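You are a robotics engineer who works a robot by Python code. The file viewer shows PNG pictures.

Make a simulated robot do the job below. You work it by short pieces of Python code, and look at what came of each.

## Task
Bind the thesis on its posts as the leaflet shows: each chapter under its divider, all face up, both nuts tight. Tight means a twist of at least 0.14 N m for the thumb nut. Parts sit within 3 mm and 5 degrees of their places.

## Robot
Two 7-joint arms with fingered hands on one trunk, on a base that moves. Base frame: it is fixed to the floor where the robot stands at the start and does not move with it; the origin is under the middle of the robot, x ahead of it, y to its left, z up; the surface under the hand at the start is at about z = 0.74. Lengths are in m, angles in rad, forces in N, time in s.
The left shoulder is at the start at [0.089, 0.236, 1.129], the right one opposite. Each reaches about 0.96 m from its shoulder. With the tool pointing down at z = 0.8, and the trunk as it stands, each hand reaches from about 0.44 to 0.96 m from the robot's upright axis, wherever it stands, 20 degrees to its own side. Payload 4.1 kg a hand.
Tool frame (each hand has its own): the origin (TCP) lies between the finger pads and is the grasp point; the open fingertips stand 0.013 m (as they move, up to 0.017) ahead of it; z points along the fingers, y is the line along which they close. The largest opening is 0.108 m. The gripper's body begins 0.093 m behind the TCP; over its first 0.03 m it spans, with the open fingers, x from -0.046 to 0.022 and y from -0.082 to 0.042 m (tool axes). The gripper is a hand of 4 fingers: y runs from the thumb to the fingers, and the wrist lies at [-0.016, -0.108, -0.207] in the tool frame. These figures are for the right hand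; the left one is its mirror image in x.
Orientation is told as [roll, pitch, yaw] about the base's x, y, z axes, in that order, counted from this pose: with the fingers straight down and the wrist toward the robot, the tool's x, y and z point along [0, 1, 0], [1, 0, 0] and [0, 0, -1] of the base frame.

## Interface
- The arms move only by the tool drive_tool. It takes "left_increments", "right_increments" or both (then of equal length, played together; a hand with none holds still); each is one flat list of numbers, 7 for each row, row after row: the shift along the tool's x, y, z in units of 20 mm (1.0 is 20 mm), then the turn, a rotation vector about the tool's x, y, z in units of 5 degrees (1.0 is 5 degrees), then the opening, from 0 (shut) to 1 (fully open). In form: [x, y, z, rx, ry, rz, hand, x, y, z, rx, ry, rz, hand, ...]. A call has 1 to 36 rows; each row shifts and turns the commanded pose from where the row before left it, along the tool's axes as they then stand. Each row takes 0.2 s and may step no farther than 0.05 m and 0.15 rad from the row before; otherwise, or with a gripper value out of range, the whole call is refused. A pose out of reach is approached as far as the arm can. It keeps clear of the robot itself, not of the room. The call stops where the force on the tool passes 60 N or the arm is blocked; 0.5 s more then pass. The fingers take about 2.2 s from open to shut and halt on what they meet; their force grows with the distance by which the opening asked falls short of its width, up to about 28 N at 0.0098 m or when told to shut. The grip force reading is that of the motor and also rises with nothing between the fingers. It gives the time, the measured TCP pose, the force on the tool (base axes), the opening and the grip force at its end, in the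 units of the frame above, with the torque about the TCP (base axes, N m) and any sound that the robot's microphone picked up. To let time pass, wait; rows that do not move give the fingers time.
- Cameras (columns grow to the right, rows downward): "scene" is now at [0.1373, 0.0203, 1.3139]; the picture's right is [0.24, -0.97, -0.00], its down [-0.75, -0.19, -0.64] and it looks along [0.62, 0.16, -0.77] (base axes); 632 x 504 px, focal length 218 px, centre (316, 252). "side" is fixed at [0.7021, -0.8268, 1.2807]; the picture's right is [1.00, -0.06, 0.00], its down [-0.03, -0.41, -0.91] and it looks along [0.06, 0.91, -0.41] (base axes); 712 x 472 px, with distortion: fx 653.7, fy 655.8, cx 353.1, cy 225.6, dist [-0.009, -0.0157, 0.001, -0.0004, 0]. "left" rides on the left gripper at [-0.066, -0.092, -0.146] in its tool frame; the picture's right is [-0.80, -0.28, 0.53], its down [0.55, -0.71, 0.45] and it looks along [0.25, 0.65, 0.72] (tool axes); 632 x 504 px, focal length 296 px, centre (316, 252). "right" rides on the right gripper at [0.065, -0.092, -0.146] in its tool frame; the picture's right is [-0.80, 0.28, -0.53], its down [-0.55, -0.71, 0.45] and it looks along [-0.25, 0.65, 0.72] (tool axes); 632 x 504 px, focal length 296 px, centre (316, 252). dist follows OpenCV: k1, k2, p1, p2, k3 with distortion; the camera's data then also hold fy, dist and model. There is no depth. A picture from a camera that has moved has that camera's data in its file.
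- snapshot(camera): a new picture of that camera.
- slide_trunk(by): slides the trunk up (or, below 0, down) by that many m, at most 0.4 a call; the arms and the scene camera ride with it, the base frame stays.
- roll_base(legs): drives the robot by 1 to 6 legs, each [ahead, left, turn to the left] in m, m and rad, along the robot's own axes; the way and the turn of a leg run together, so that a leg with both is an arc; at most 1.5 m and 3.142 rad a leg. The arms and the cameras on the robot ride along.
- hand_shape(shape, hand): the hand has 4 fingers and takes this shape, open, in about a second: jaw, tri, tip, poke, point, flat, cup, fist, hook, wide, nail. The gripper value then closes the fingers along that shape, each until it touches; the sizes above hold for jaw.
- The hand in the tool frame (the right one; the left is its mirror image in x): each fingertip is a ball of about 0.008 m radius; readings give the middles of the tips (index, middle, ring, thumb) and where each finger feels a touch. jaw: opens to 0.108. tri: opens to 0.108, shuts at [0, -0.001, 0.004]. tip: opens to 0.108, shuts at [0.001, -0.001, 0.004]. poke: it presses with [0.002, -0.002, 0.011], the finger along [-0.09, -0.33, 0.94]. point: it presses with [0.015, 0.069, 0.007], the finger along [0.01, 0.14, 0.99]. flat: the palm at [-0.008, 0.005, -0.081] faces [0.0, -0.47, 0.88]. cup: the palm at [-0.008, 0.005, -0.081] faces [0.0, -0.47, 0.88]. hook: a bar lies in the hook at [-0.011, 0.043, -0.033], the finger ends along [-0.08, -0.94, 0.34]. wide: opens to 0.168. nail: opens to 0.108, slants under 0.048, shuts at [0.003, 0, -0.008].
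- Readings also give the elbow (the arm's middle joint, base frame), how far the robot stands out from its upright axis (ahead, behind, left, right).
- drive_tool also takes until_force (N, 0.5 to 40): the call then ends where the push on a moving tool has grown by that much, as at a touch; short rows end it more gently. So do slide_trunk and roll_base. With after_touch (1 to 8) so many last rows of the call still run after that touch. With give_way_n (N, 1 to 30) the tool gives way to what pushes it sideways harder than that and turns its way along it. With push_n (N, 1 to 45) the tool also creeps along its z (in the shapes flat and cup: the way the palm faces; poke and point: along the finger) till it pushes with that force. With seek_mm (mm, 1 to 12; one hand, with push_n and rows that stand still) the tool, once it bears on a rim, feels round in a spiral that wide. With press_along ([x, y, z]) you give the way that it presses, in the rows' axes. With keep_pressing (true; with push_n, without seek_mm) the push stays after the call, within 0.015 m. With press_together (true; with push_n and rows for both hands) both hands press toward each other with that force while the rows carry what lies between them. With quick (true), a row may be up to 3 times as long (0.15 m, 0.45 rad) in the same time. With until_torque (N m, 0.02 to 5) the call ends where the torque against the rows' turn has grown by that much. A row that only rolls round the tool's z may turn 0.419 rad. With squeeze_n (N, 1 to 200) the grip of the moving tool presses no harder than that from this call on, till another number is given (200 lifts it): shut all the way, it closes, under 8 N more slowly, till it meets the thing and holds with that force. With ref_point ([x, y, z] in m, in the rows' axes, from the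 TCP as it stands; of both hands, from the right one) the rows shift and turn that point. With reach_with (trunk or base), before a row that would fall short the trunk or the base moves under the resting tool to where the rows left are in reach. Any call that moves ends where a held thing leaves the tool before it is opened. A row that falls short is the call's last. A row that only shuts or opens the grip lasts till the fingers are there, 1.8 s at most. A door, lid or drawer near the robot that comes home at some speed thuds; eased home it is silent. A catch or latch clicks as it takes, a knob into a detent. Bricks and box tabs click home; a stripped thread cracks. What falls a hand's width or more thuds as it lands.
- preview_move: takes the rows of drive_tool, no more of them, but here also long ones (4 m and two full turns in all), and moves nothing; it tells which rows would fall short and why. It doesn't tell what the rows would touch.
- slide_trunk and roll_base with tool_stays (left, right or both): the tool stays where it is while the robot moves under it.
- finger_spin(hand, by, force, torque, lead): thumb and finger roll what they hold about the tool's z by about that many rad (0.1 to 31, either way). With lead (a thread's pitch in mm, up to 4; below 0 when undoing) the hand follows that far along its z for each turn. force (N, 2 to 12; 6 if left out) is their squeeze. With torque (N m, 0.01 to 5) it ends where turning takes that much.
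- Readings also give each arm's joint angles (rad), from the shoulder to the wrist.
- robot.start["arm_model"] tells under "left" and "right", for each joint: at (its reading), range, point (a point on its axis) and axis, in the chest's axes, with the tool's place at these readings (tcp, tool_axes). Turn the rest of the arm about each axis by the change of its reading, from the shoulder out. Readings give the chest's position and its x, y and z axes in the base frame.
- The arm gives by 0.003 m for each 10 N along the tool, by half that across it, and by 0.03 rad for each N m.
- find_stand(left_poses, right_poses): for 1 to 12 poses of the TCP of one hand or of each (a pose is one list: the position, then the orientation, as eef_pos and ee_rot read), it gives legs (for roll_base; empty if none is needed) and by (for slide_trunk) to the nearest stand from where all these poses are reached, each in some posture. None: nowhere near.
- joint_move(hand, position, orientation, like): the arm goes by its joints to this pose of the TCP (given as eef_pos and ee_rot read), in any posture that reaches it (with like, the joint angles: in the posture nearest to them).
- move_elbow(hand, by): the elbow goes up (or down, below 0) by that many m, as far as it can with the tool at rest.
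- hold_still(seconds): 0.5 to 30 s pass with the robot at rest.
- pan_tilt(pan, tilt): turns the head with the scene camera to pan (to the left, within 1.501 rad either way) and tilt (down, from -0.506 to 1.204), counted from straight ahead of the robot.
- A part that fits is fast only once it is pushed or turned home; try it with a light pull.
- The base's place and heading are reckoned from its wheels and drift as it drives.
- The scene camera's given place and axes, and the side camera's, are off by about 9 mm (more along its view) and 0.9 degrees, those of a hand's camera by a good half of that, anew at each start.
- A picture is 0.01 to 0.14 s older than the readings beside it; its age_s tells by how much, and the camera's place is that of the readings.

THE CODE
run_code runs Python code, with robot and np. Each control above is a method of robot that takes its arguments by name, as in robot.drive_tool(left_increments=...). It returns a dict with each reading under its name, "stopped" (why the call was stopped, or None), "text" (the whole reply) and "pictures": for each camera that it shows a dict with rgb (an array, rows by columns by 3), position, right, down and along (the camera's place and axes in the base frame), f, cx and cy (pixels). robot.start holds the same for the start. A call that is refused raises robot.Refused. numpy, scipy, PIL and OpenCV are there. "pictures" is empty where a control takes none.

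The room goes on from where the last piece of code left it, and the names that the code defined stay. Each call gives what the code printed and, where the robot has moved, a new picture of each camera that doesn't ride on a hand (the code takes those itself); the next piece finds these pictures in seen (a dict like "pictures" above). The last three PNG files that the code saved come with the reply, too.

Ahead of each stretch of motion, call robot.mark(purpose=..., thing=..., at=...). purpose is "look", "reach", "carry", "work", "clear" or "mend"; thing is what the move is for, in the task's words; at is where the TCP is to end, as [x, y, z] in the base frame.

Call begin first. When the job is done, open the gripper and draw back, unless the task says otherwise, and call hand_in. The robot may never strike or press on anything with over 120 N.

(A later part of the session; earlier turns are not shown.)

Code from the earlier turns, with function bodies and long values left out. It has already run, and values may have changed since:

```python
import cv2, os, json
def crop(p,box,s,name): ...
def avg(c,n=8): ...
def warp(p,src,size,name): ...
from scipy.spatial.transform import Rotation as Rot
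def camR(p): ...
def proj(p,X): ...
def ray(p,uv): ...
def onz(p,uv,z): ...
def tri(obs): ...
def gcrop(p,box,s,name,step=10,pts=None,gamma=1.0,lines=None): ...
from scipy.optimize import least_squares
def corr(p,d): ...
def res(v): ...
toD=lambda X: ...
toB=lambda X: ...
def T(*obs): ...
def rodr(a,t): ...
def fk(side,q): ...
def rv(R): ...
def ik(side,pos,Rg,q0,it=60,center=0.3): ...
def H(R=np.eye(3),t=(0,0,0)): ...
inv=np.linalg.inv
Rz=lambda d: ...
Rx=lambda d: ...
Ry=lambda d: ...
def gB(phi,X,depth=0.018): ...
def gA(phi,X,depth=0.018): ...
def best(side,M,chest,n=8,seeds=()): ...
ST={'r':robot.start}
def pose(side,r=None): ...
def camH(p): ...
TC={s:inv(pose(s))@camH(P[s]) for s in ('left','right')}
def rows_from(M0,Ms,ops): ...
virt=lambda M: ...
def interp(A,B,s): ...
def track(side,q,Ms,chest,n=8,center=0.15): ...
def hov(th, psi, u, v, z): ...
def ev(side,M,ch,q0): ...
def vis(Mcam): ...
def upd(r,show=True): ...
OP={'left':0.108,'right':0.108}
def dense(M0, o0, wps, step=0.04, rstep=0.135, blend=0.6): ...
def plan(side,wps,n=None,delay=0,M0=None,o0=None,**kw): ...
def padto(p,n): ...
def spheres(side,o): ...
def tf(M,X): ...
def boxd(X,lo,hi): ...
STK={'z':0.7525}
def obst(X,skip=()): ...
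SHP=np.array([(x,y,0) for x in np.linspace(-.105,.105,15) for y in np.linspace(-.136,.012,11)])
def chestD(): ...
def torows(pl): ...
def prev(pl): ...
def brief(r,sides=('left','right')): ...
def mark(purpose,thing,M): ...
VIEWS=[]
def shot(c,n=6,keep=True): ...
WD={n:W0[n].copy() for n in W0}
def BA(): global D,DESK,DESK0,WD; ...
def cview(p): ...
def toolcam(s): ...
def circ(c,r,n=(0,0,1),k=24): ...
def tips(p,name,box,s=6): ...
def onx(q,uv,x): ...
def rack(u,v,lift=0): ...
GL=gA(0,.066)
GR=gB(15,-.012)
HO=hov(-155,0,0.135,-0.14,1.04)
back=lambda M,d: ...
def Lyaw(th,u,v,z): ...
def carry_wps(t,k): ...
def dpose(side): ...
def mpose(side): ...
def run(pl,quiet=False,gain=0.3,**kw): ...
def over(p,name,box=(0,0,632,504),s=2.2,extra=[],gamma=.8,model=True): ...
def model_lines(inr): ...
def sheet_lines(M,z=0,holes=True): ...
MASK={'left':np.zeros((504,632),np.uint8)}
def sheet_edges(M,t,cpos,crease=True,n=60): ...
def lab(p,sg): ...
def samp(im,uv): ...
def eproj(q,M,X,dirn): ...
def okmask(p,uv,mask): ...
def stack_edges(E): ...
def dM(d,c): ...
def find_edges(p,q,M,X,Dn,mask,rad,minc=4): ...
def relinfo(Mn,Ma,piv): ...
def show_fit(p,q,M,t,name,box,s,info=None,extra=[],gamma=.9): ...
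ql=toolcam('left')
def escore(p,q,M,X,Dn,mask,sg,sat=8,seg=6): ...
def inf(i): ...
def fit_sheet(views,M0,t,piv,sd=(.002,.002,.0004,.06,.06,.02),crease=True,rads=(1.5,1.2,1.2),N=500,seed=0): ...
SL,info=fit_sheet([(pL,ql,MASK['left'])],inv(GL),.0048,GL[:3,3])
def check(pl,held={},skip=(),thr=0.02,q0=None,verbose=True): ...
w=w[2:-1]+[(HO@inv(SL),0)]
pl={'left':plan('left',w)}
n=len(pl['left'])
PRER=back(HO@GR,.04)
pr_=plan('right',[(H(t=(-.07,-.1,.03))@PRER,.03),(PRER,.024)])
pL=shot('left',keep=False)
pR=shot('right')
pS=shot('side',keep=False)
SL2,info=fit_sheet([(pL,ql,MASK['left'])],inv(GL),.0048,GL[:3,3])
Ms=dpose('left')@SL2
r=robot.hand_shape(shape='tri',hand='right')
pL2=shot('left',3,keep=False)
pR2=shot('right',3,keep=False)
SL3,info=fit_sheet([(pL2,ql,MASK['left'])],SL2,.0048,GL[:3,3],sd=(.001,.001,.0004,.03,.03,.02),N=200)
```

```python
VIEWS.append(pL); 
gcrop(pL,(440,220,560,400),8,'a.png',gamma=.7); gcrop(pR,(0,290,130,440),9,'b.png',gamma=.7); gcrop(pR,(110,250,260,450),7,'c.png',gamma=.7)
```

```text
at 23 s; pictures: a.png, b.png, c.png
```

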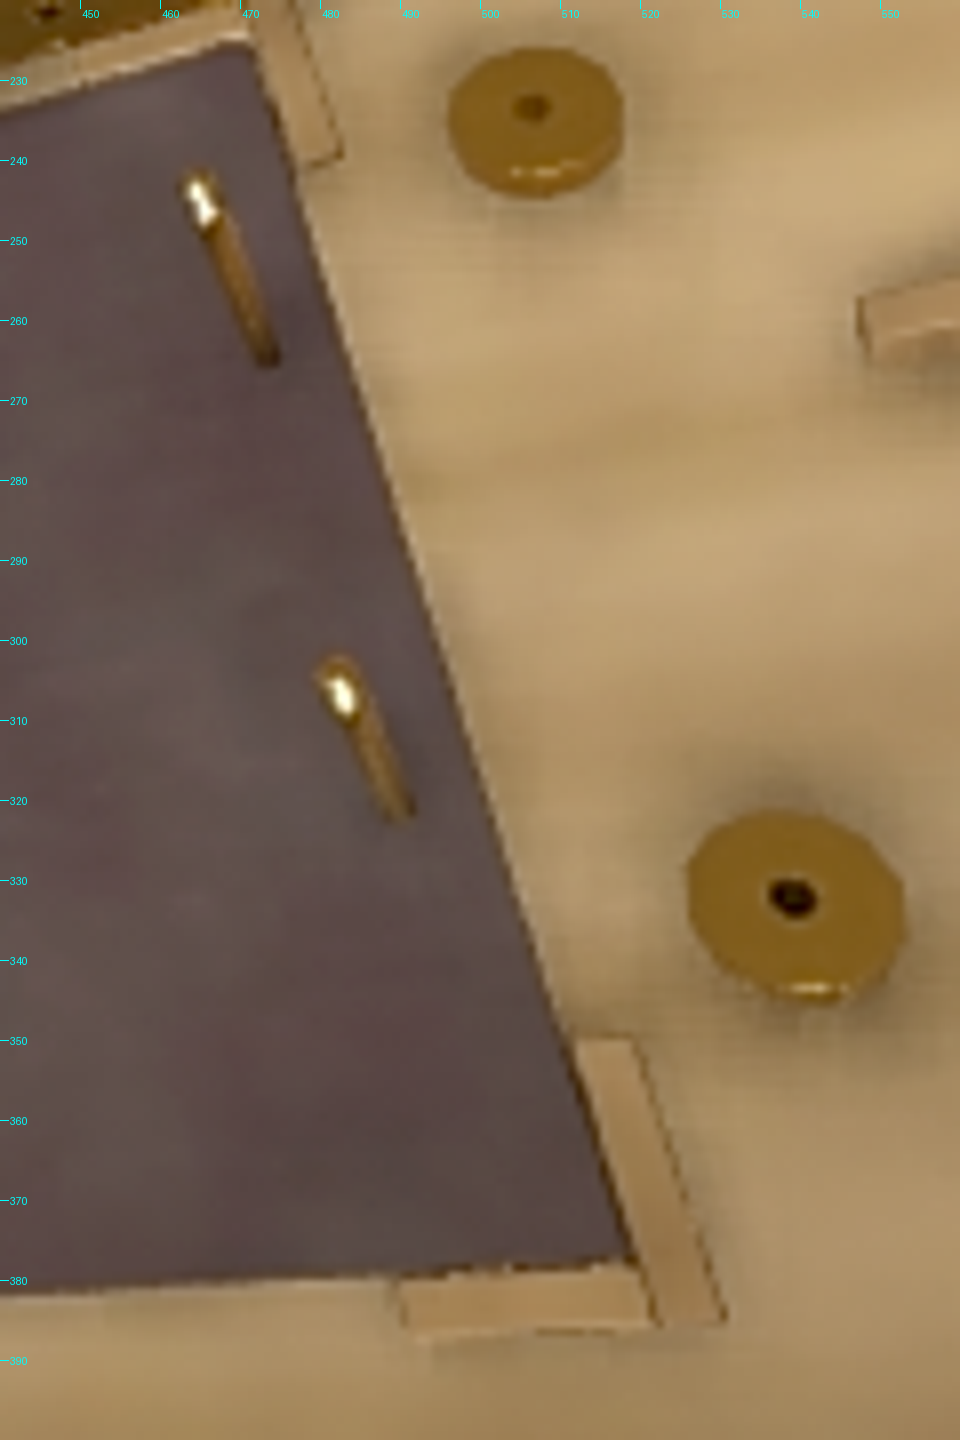

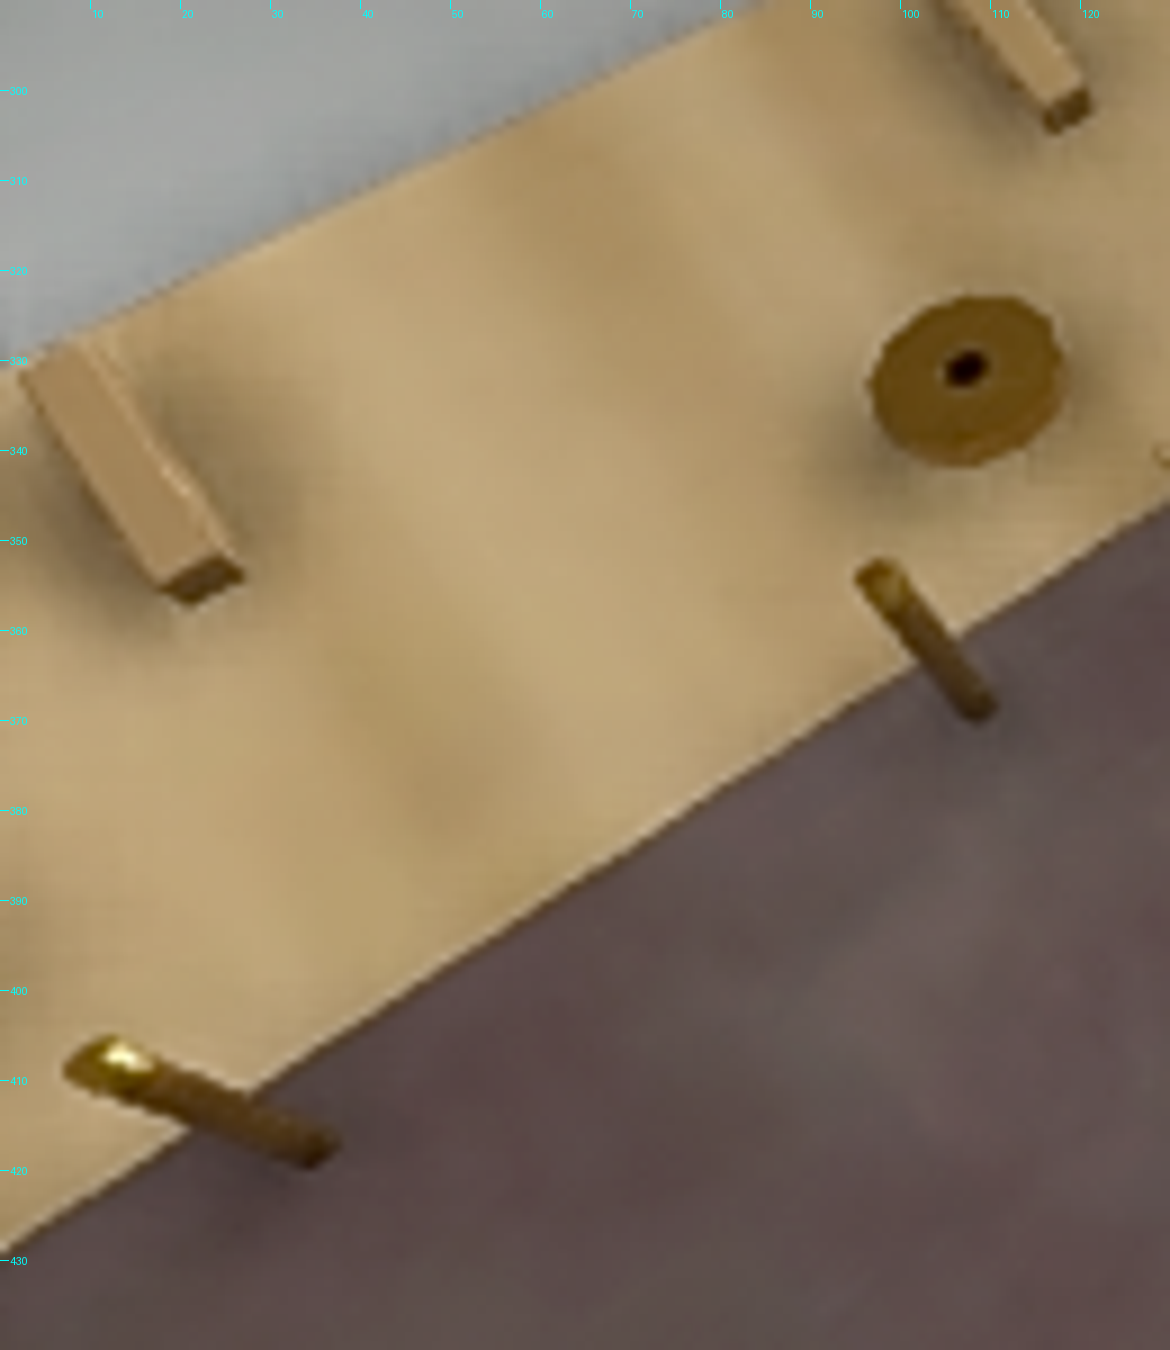

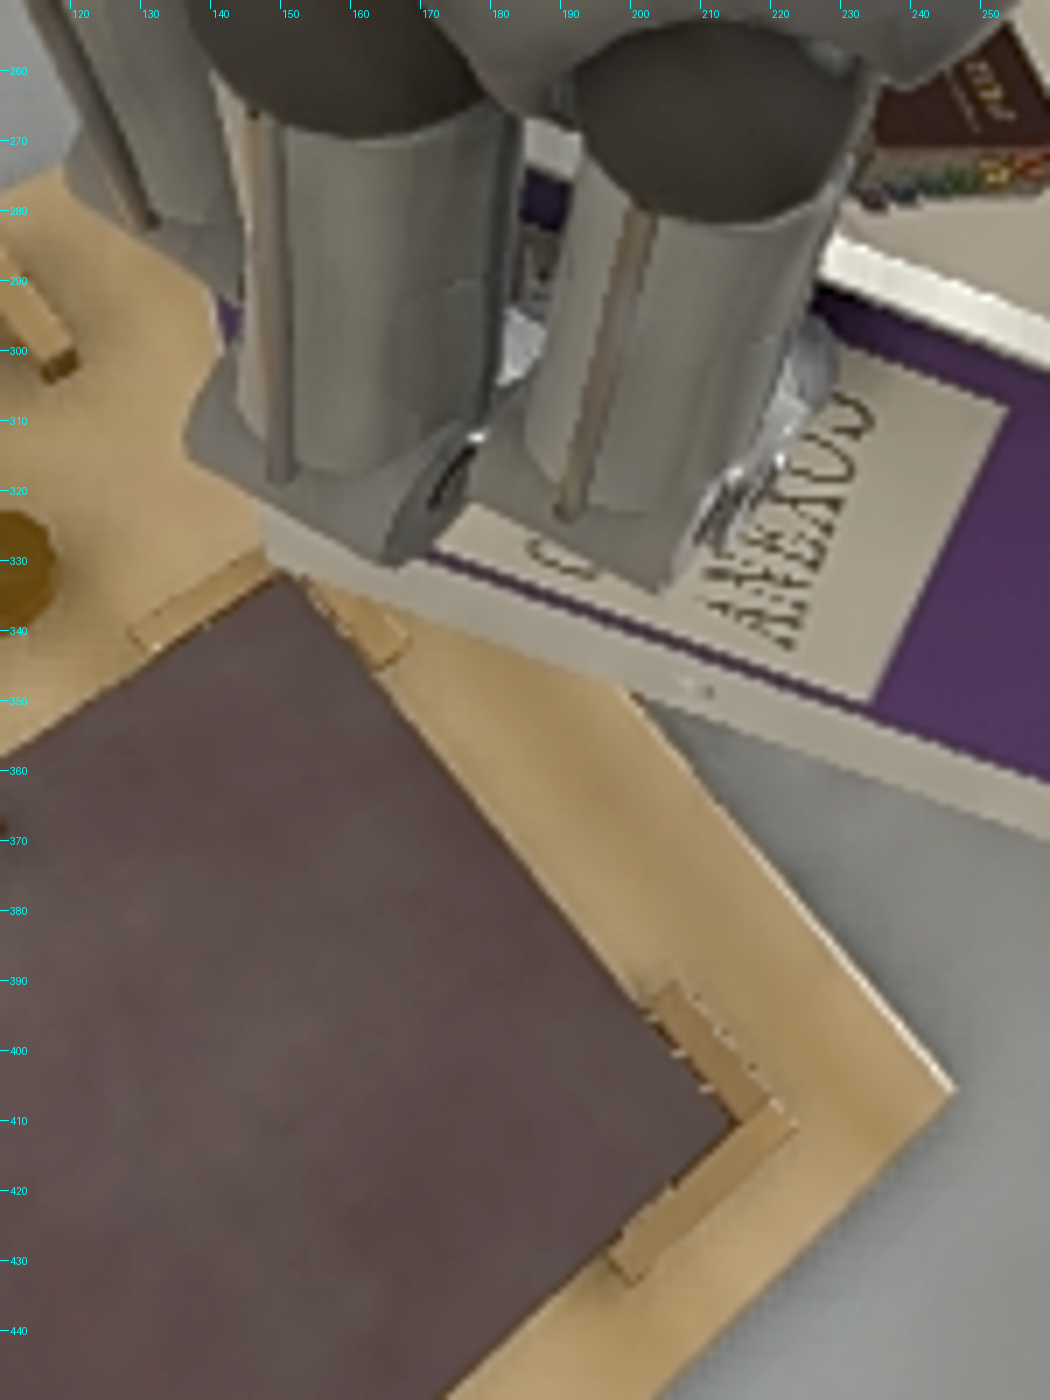

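```python
gcrop(pL,(350,170,632,430),5,'a.png',gamma=.7); gcrop(pR,(280,350,580,504),5,'b.png',gamma=1.); gcrop(seen['scene'],(200,130,330,290),8,'c.png',gamma=.7)
```

```text
at 23 s; pictures: a.png, b.png, c.png
```

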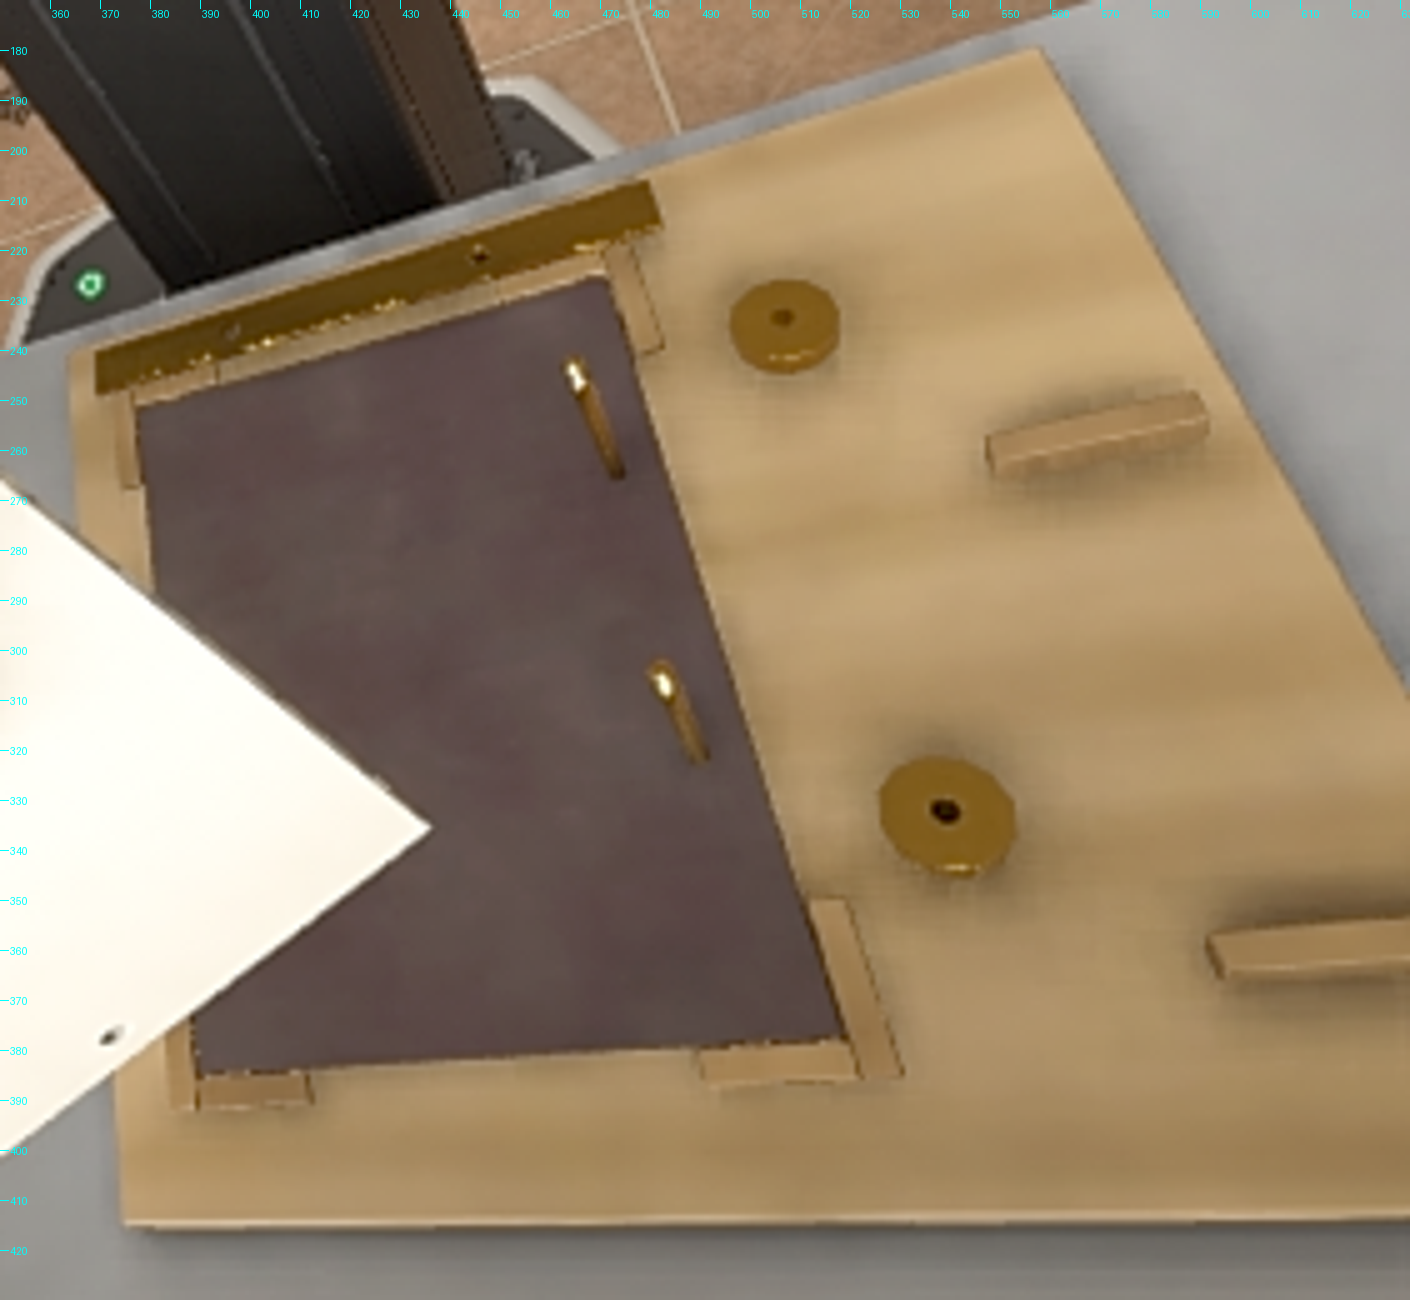

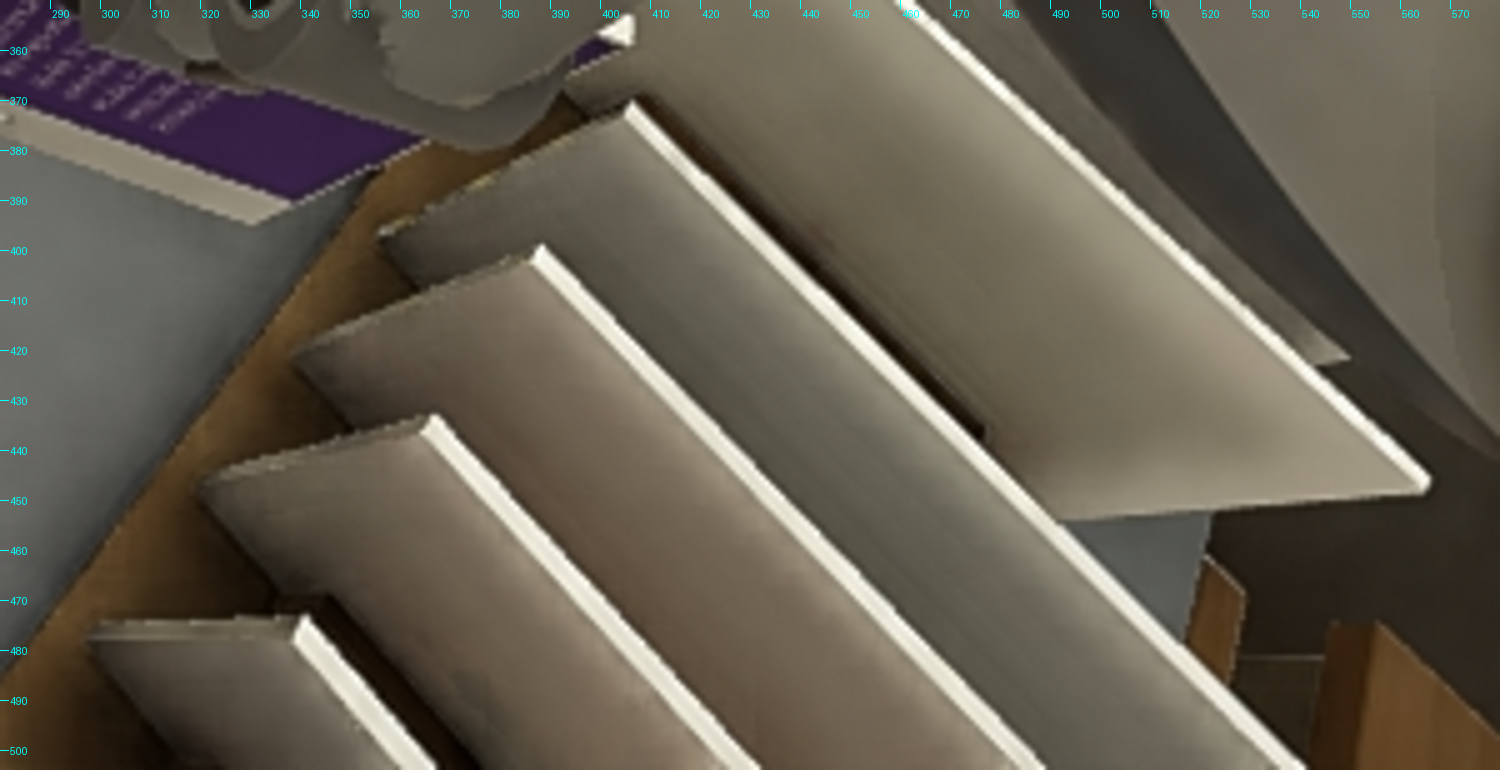

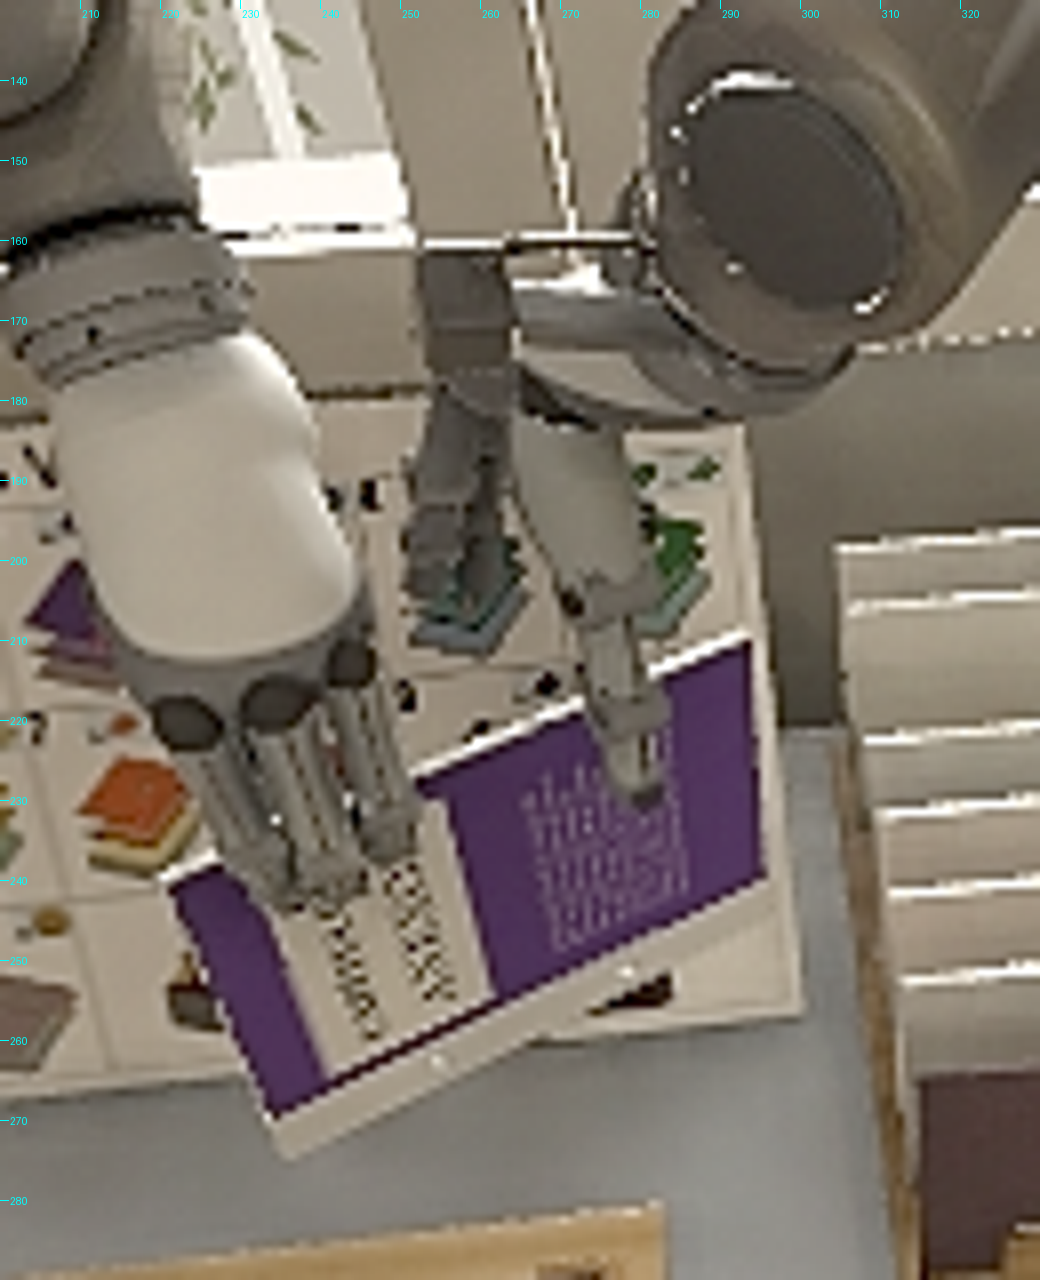

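```python
pL['obs']={'kNL':(471.3,225.3),'kFL':(519.5,377.5),'kFR':(389.5,384.8),'kNR':(377.2,251.4),'bNL':(557.6,179.2),'bNR':(363.6,240.5),'bFR':(374.6,414.5),'nF':(539,332.2),'nN':(506.6,233.4),'pFb':(489.8,321.2),'pNb':(473.3,264.5),'pFt':(481.8,303.8),'pNt':(464.6,243),'sNL':(479.6,206),'sFL':(482.6,214.5),'sNR':(368.8,240.2),'sFR':(369.2,248.6),'shL':(445.8,221.2),'shR':(396.3,236.2)}
pR['obs']={'pNt':(9.2,408.5),'pNb':(35.2,417.3),'pFt':(97,354),'pFb':(108.6,368.3),'nF':(107.2,330.8),'kFR':(215.6,410.2),'kFL':(150.3,332),'bFR':(246.8,405.8),'c4L':(405.4,371.6),'c3L':(387.4,400.5),'c2L':(365.6,434.4),'c1L':(339.6,475.3),'c6R':(565.6,447.3),'dNR':(32.7,266),'gR':(47.7,169),'gB':(80,238.6)}
VIEWS[0]['obs'].update({'pNt':(320.5,276.5),'pNb':(320.3,288.2)})
WD['pNt']=np.array([-.04,0,.8168]); WD['pNb']=np.array([-.04,0,.7534])
BA()
for j,p in enumerate(VIEWS):
    for n,uv in list(p.get('obs',{}).items()):
        e=proj(cview(p),WD[n])[0]-uv
        if np.linalg.norm(e)>1.8: print(j,p['cam'],n,e)
for n in WD: print(n,WD[n],end=' | ')
for s in('left','right'):
    Ts=[inv(pose(s,p['r']))@camH(p) for p in VIEWS if p['cam']==s]; TC[s]=H(Rot.from_matrix([T_[:3,:3] for T_ in Ts]).mean().as_matrix(),np.mean([T_[:3,3] for T_ in Ts],0)); print('\n',TC[s][:3,3])
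tips(VIEWS[8],'a.png',(220,220,380,400)); tips(pR,'b.png',(250,220,410,400))
```

```text
rms 0.6740152161221922
side [  2.   -0.6 -10.1  -9.4   3.2   0.4] [2.2 1.9 1.7 2.  2.5 2. ]
scene [ 10.2   4.5 -15.2  -2.4  -8.4   7.9] [1.5 1.9 1.5 2.3 2.1 2. ]
left [ 2.6 -2.8  3.8  0.6 -5.4  3.3] [1.1 1.  1.2 1.8 1.4 1.6]
right [ 1.6  0.9 -7.2  4.8 10.1  2. ] [1.1 1.2 1.3 1.8 2.1 1.9]
desk [0.4858 0.097  0.3732 0.4844 0.0992 0.3757] [0.0009 0.0009 0.0035 0.0007 0.0008 0.0033]
[[ 0.   0.1  0.   0.1  0.1 -0.7]
 [ 0.  -0.  -0.1 -0.2 -0.3  1. ]
 [ 0.  -0.  -0.1 -0.2  0.1  0. ]
 [-0.3  0.3 -0.2 -0.5 -0.7 -0. ]
 [-0.1 -0.   0.2  0.8 -0.3  1.4]
 [ 0.3 -0.1  0.1 -0.6  1.6  1.7]
 [-0.3 -0.2  0.   2.3 -2.1 -0.2]
 [ 0.6 -0.2  0.8 -1.5  0.1 -1.4]
 [-0.2 -0.  -0.4  1.1  0.   1.2]
 [ 0.1  0.4 -0.2 -0.4  0.7 -0.9]
 [ 0.3 -0.1 -0.   0.   0.4 -0.8]]
7 right c7R [-1.3148 -1.3814]
7 right c6R [-1.662  -1.2537]
bFL [0.1398 0.1275 0.7489] | bFR [ 0.1393 -0.1613  0.7488] | bNL [-0.139   0.1267  0.7489] | bNR [-0.139  -0.1617  0.7488] | blL [0.2917 0.4232 0.8984] | blR [0.291  0.2136 0.8977] | c0BL [ 0.0835 -0.2728  0.7535] | c0BR [ 0.0854 -0.4829  0.7485] | c0L [ 0.0872 -0.2729  0.8975] | c0R [ 0.0857 -0.4829  0.8974] | c1L [ 0.1327 -0.2729  0.8976] | c1R [ 0.1318 -0.4831  0.8977] | c2L [ 0.1787 -0.2732  0.8975] | c2R [ 0.1777 -0.4833  0.898 ] | c3L [ 0.2247 -0.2736  0.8977] | c3R [ 0.2235 -0.4835  0.898 ] | c4L [ 0.2707 -0.2738  0.8976] | c4R [ 0.2697 -0.4832  0.8978] | c5L [ 0.317  -0.2743  0.8976] | c5R [ 0.3155 -0.4836  0.8977] | c6L [ 0.3631 -0.274   0.8974] | c6R [ 0.3613 -0.4838  0.8978] | c7L [ 0.4094 -0.2741  0.8976] | c7R [ 0.4072 -0.4841  0.8977] | dNL [0.0373 0.4341 0.7476] | dNR [0.0381 0.2042 0.7475] | gB [0.1078 0.2179 0.7496] | gL [0.1068 0.4237 0.8984] | gR [0.1075 0.2135 0.8981] | kFL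 [0.1051 0.0121 0.7521] | kFR [ 0.105  -0.1359  0.7521] | kNL [-0.1047  0.0118  0.752 ] | kNR [-0.1055 -0.1361  0.7522] | lBL [0.2429 0.1849 0.748 ] | lBR [ 0.2428 -0.2345  0.746 ] | lTL [0.3926 0.1843 1.0068] | lTR [ 0.3947 -0.2355  1.0063] | nF [0.0621 0.0436 0.7629] | nN [-0.0686  0.0482  0.7634] | oL [0.3383 0.4254 0.8978] | oR [0.3382 0.2145 0.896 ] | pB [0.1989 0.2145 0.7498] | pFb [ 0.0399 -0.0001  0.7527] | pFt [ 0.0399 -0.0002  0.8156] | pNb [-0.0402 -0.0002  0.7529] | pNt [-0.0408 -0.0001  0.8146] | pR [0.2006 0.215  0.8968] | rB [0.1532 0.2152 0.7495] | rL [0.154  0.4254 0.8969] | rNL [ 0.0635 -0.2633  0.748 ] | rNR [ 0.0631 -0.4918  0.7476] | sFL [-0.1143  0.0296  0.7551] | sFR [-0.1146 -0.1498  0.7542] | sNL [-0.1331  0.0295  0.7518] | sNR [-0.1331 -0.1502  0.7516] | shL [-0.1246 -0.0199  0.754 ] | shR [-0.1243 -0.0996  0.7539] | tL [0.3844 0.4249 0.8971] | yB [0.2452 0.2149 0.7504] | yL [0.2474 0.4264 0.896 ] | 
 [-0.0659 -0.0922 -0.1463]

 [ 0.0652 -0.0921 -0.1448]
at 23 s; pictures: a.png, b.png
```

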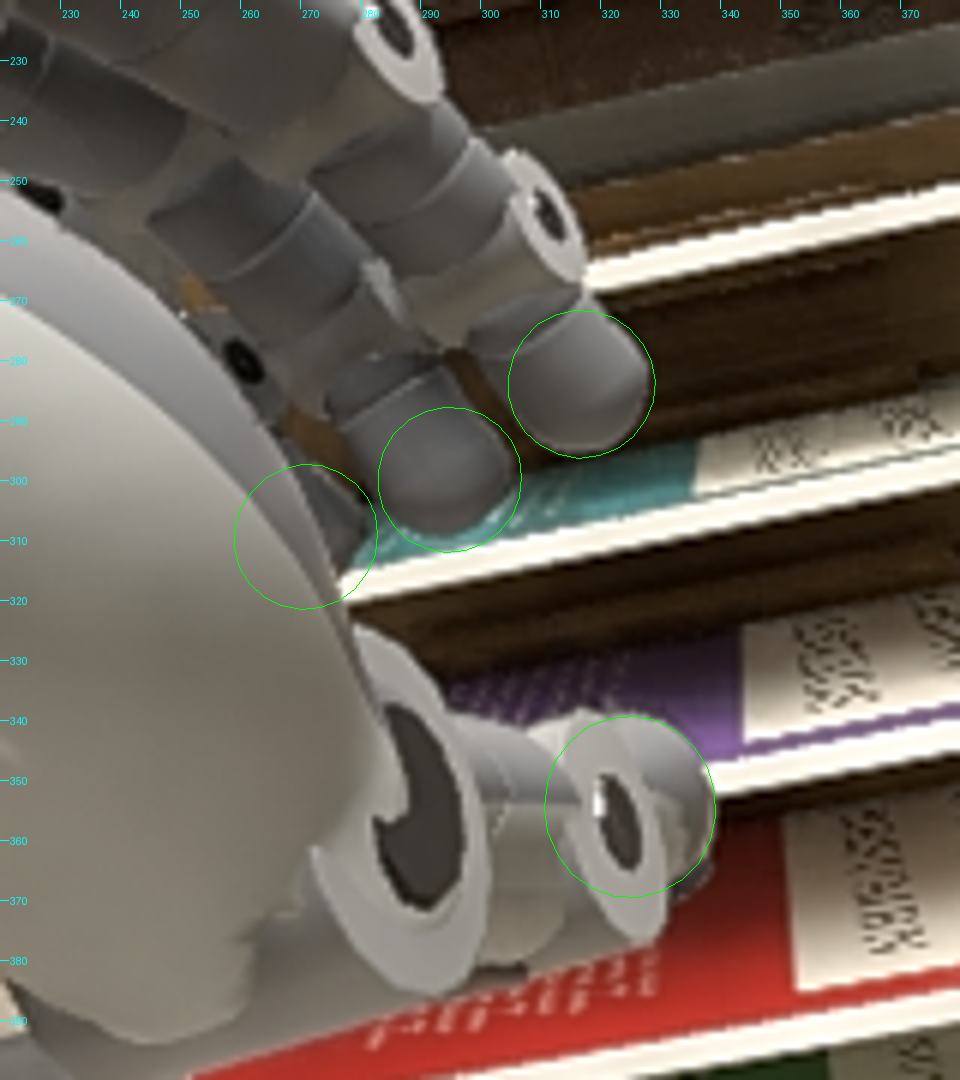

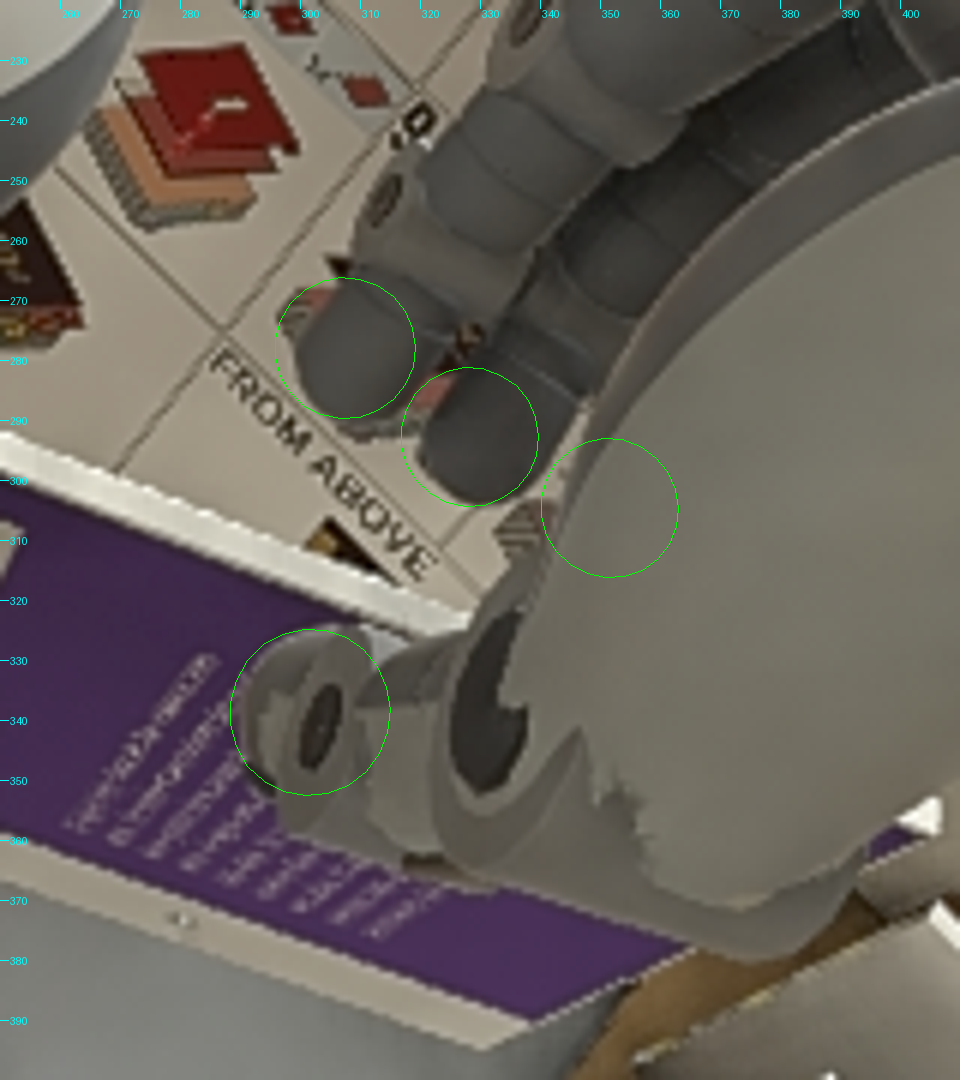

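```python
CU=np.array([(WD[f'c{k}L'][0]*.15+WD[f'c{k}R'][0]*.85) for k in range(8)]); CV=np.mean([WD[f'c{k}{s}'][1] for k in range(8) for s in 'LR']); ZT=np.mean([WD[f'c{k}{s}'][2] for k in range(8) for s in 'LR'])
DU=np.array([.1073,.1537,.1998,.2459,.2918,.3381,.3842]); DV=0.3197; STK['z']=.7522; ZP=.8153
ql=toolcam('left'); qr=toolcam('right')
SL3,info=fit_sheet([(pL2,ql,MASK['left'])],SL3,.0048,GL[:3,3],sd=(.002,.002,.001,.02,.02,.02),N=200); print(relinfo(inv(GL),SL3,GL[:3,3]),inf(info))
Ms=dpose('left')@SL3
mR=MASK['right'].copy(); cv2.fillPoly(mR,[np.int32([(90,150),(240,150),(235,335),(90,335)]),np.int32([(285,320),(340,320),(400,350),(395,385),(285,365)])],1)
def placed(q,M):
    o=dict(q); o['position']=tf(M,q['position'])[0]
    for k in('right','down','along'): o[k]=M[:3,:3]@q[k]
    return o
Ms2,info=fit_sheet([(pR,placed(qr,dpose('right')),mR)],Ms,.0048,GR[:3,3],sd=(.002,.002,.002,.01,.01,.01),N=200); print(relinfo(Ms,Ms2,GR[:3,3]),inf(info))
show_fit(pR,placed(qr,dpose('right')),Ms2,.0048,'a.png',(120,240,420,410),4.5,info)
GR=gB(15,-.012,.015)
Gt=interp(Ms,Ms2,.5)@GR
pl={'right':plan('right',[(back(Gt,.03),.04),(Gt,.018,1.5)])}; pl['right']+=[(Gt,0)]
check(pl,held={'left':inv(SL3)}); prev(pl)
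```

```text
pivot shift mm [ 1.3  1.6 -0.1] rot deg [-2.11 -8.06 -2.58] {'n': 291, 'inl': 246, 'rms': 0.24, 'score': 0.718}
pivot shift mm [ 0.4 -0.2 -0.5] rot deg [-0.16  0.02  0.06] {'n': 114, 'inl': 103, 'rms': 0.28, 'score': 0.739}
 rows 13 near: {'left sheet right': (-1, 12)} [('right', 'margin 0.45 err 0.0000')]
 preview: ['every row is in reach']
at 23 s; pictures: scene, side, a.png
```

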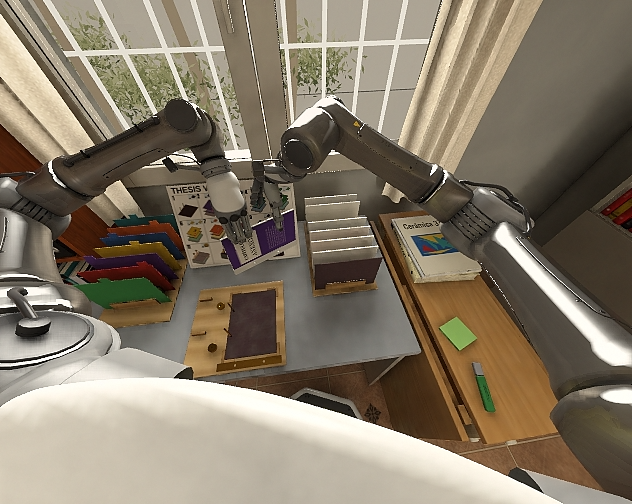

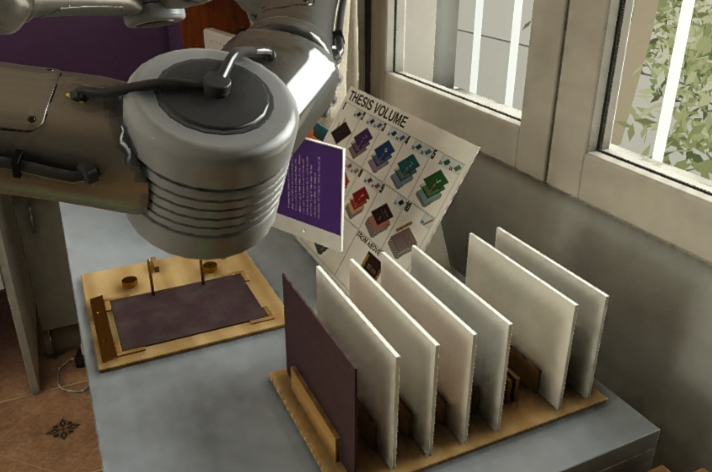

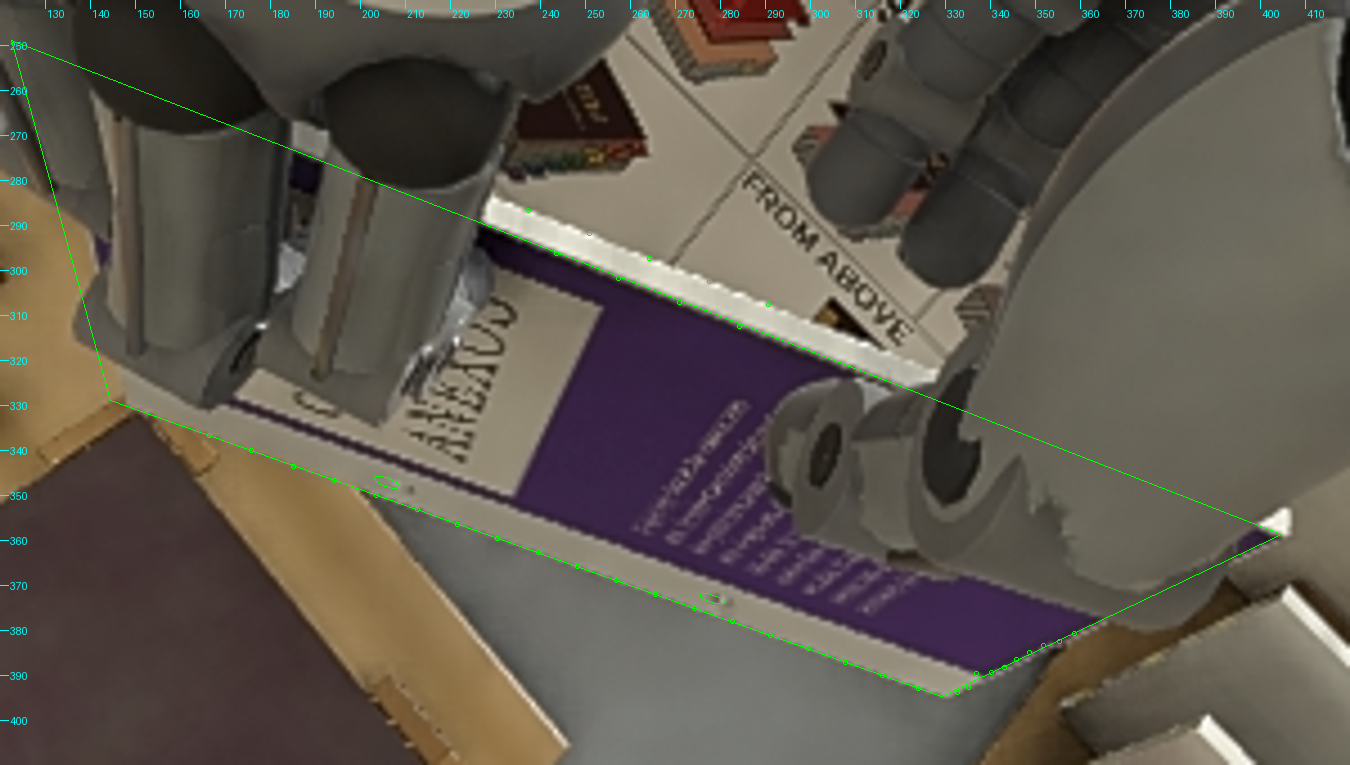

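```python
mark('reach','chapter 7 (purple), fore edge',Gt)
r=run(pl); print(r['right_fingertips'],r['left_wrist_force'],r['left_torque'],r['right_torque'])
p=shot('right',keep=False); gcrop(p,(120,180,480,430),4,'a.png')
p=shot('left',keep=False); gcrop(p,(0,200,460,504),3,'b.png')
```

```text
right at [ 0.1418 -0.145   1.0201] err mm [-2.1  0.8 -0.7] deg [-0.14  0.18  0.12] F [ 0.  -0.8  0.6] open 0.0037 grip 28.5 q [ 1.3   0.22 -0.95  1.48 -2.    1.15 -2.53]
 t 27.3 stopped: None ['left_touch: [[-0.0103, 0.0026, 0.0037], [0.0101, 0.0003, 0.0046], [0.0272, 0.0009, -0.0011], [-0.0005, -0.0036, 0.0032]]', 'right_touch: [[0.0043, 0.0013, 0.0035], [-0.0088, -0.0002, 0.0033], -, [0.001, -0.004, 0.0027]]']
[[0.0047, 0.0059, 0.0027], [-0.0098, 0.0053, 0.0032], [-0.0274, -0.0079, -0.063], [0.0001, -0.009, 0.0018]] [0.1, -0.4, -1.2] [-0.02, 0.05, -0.05] [0.05, -0.02, 0.08]
at 27 s; pictures: scene, side, a.png, b.png
```

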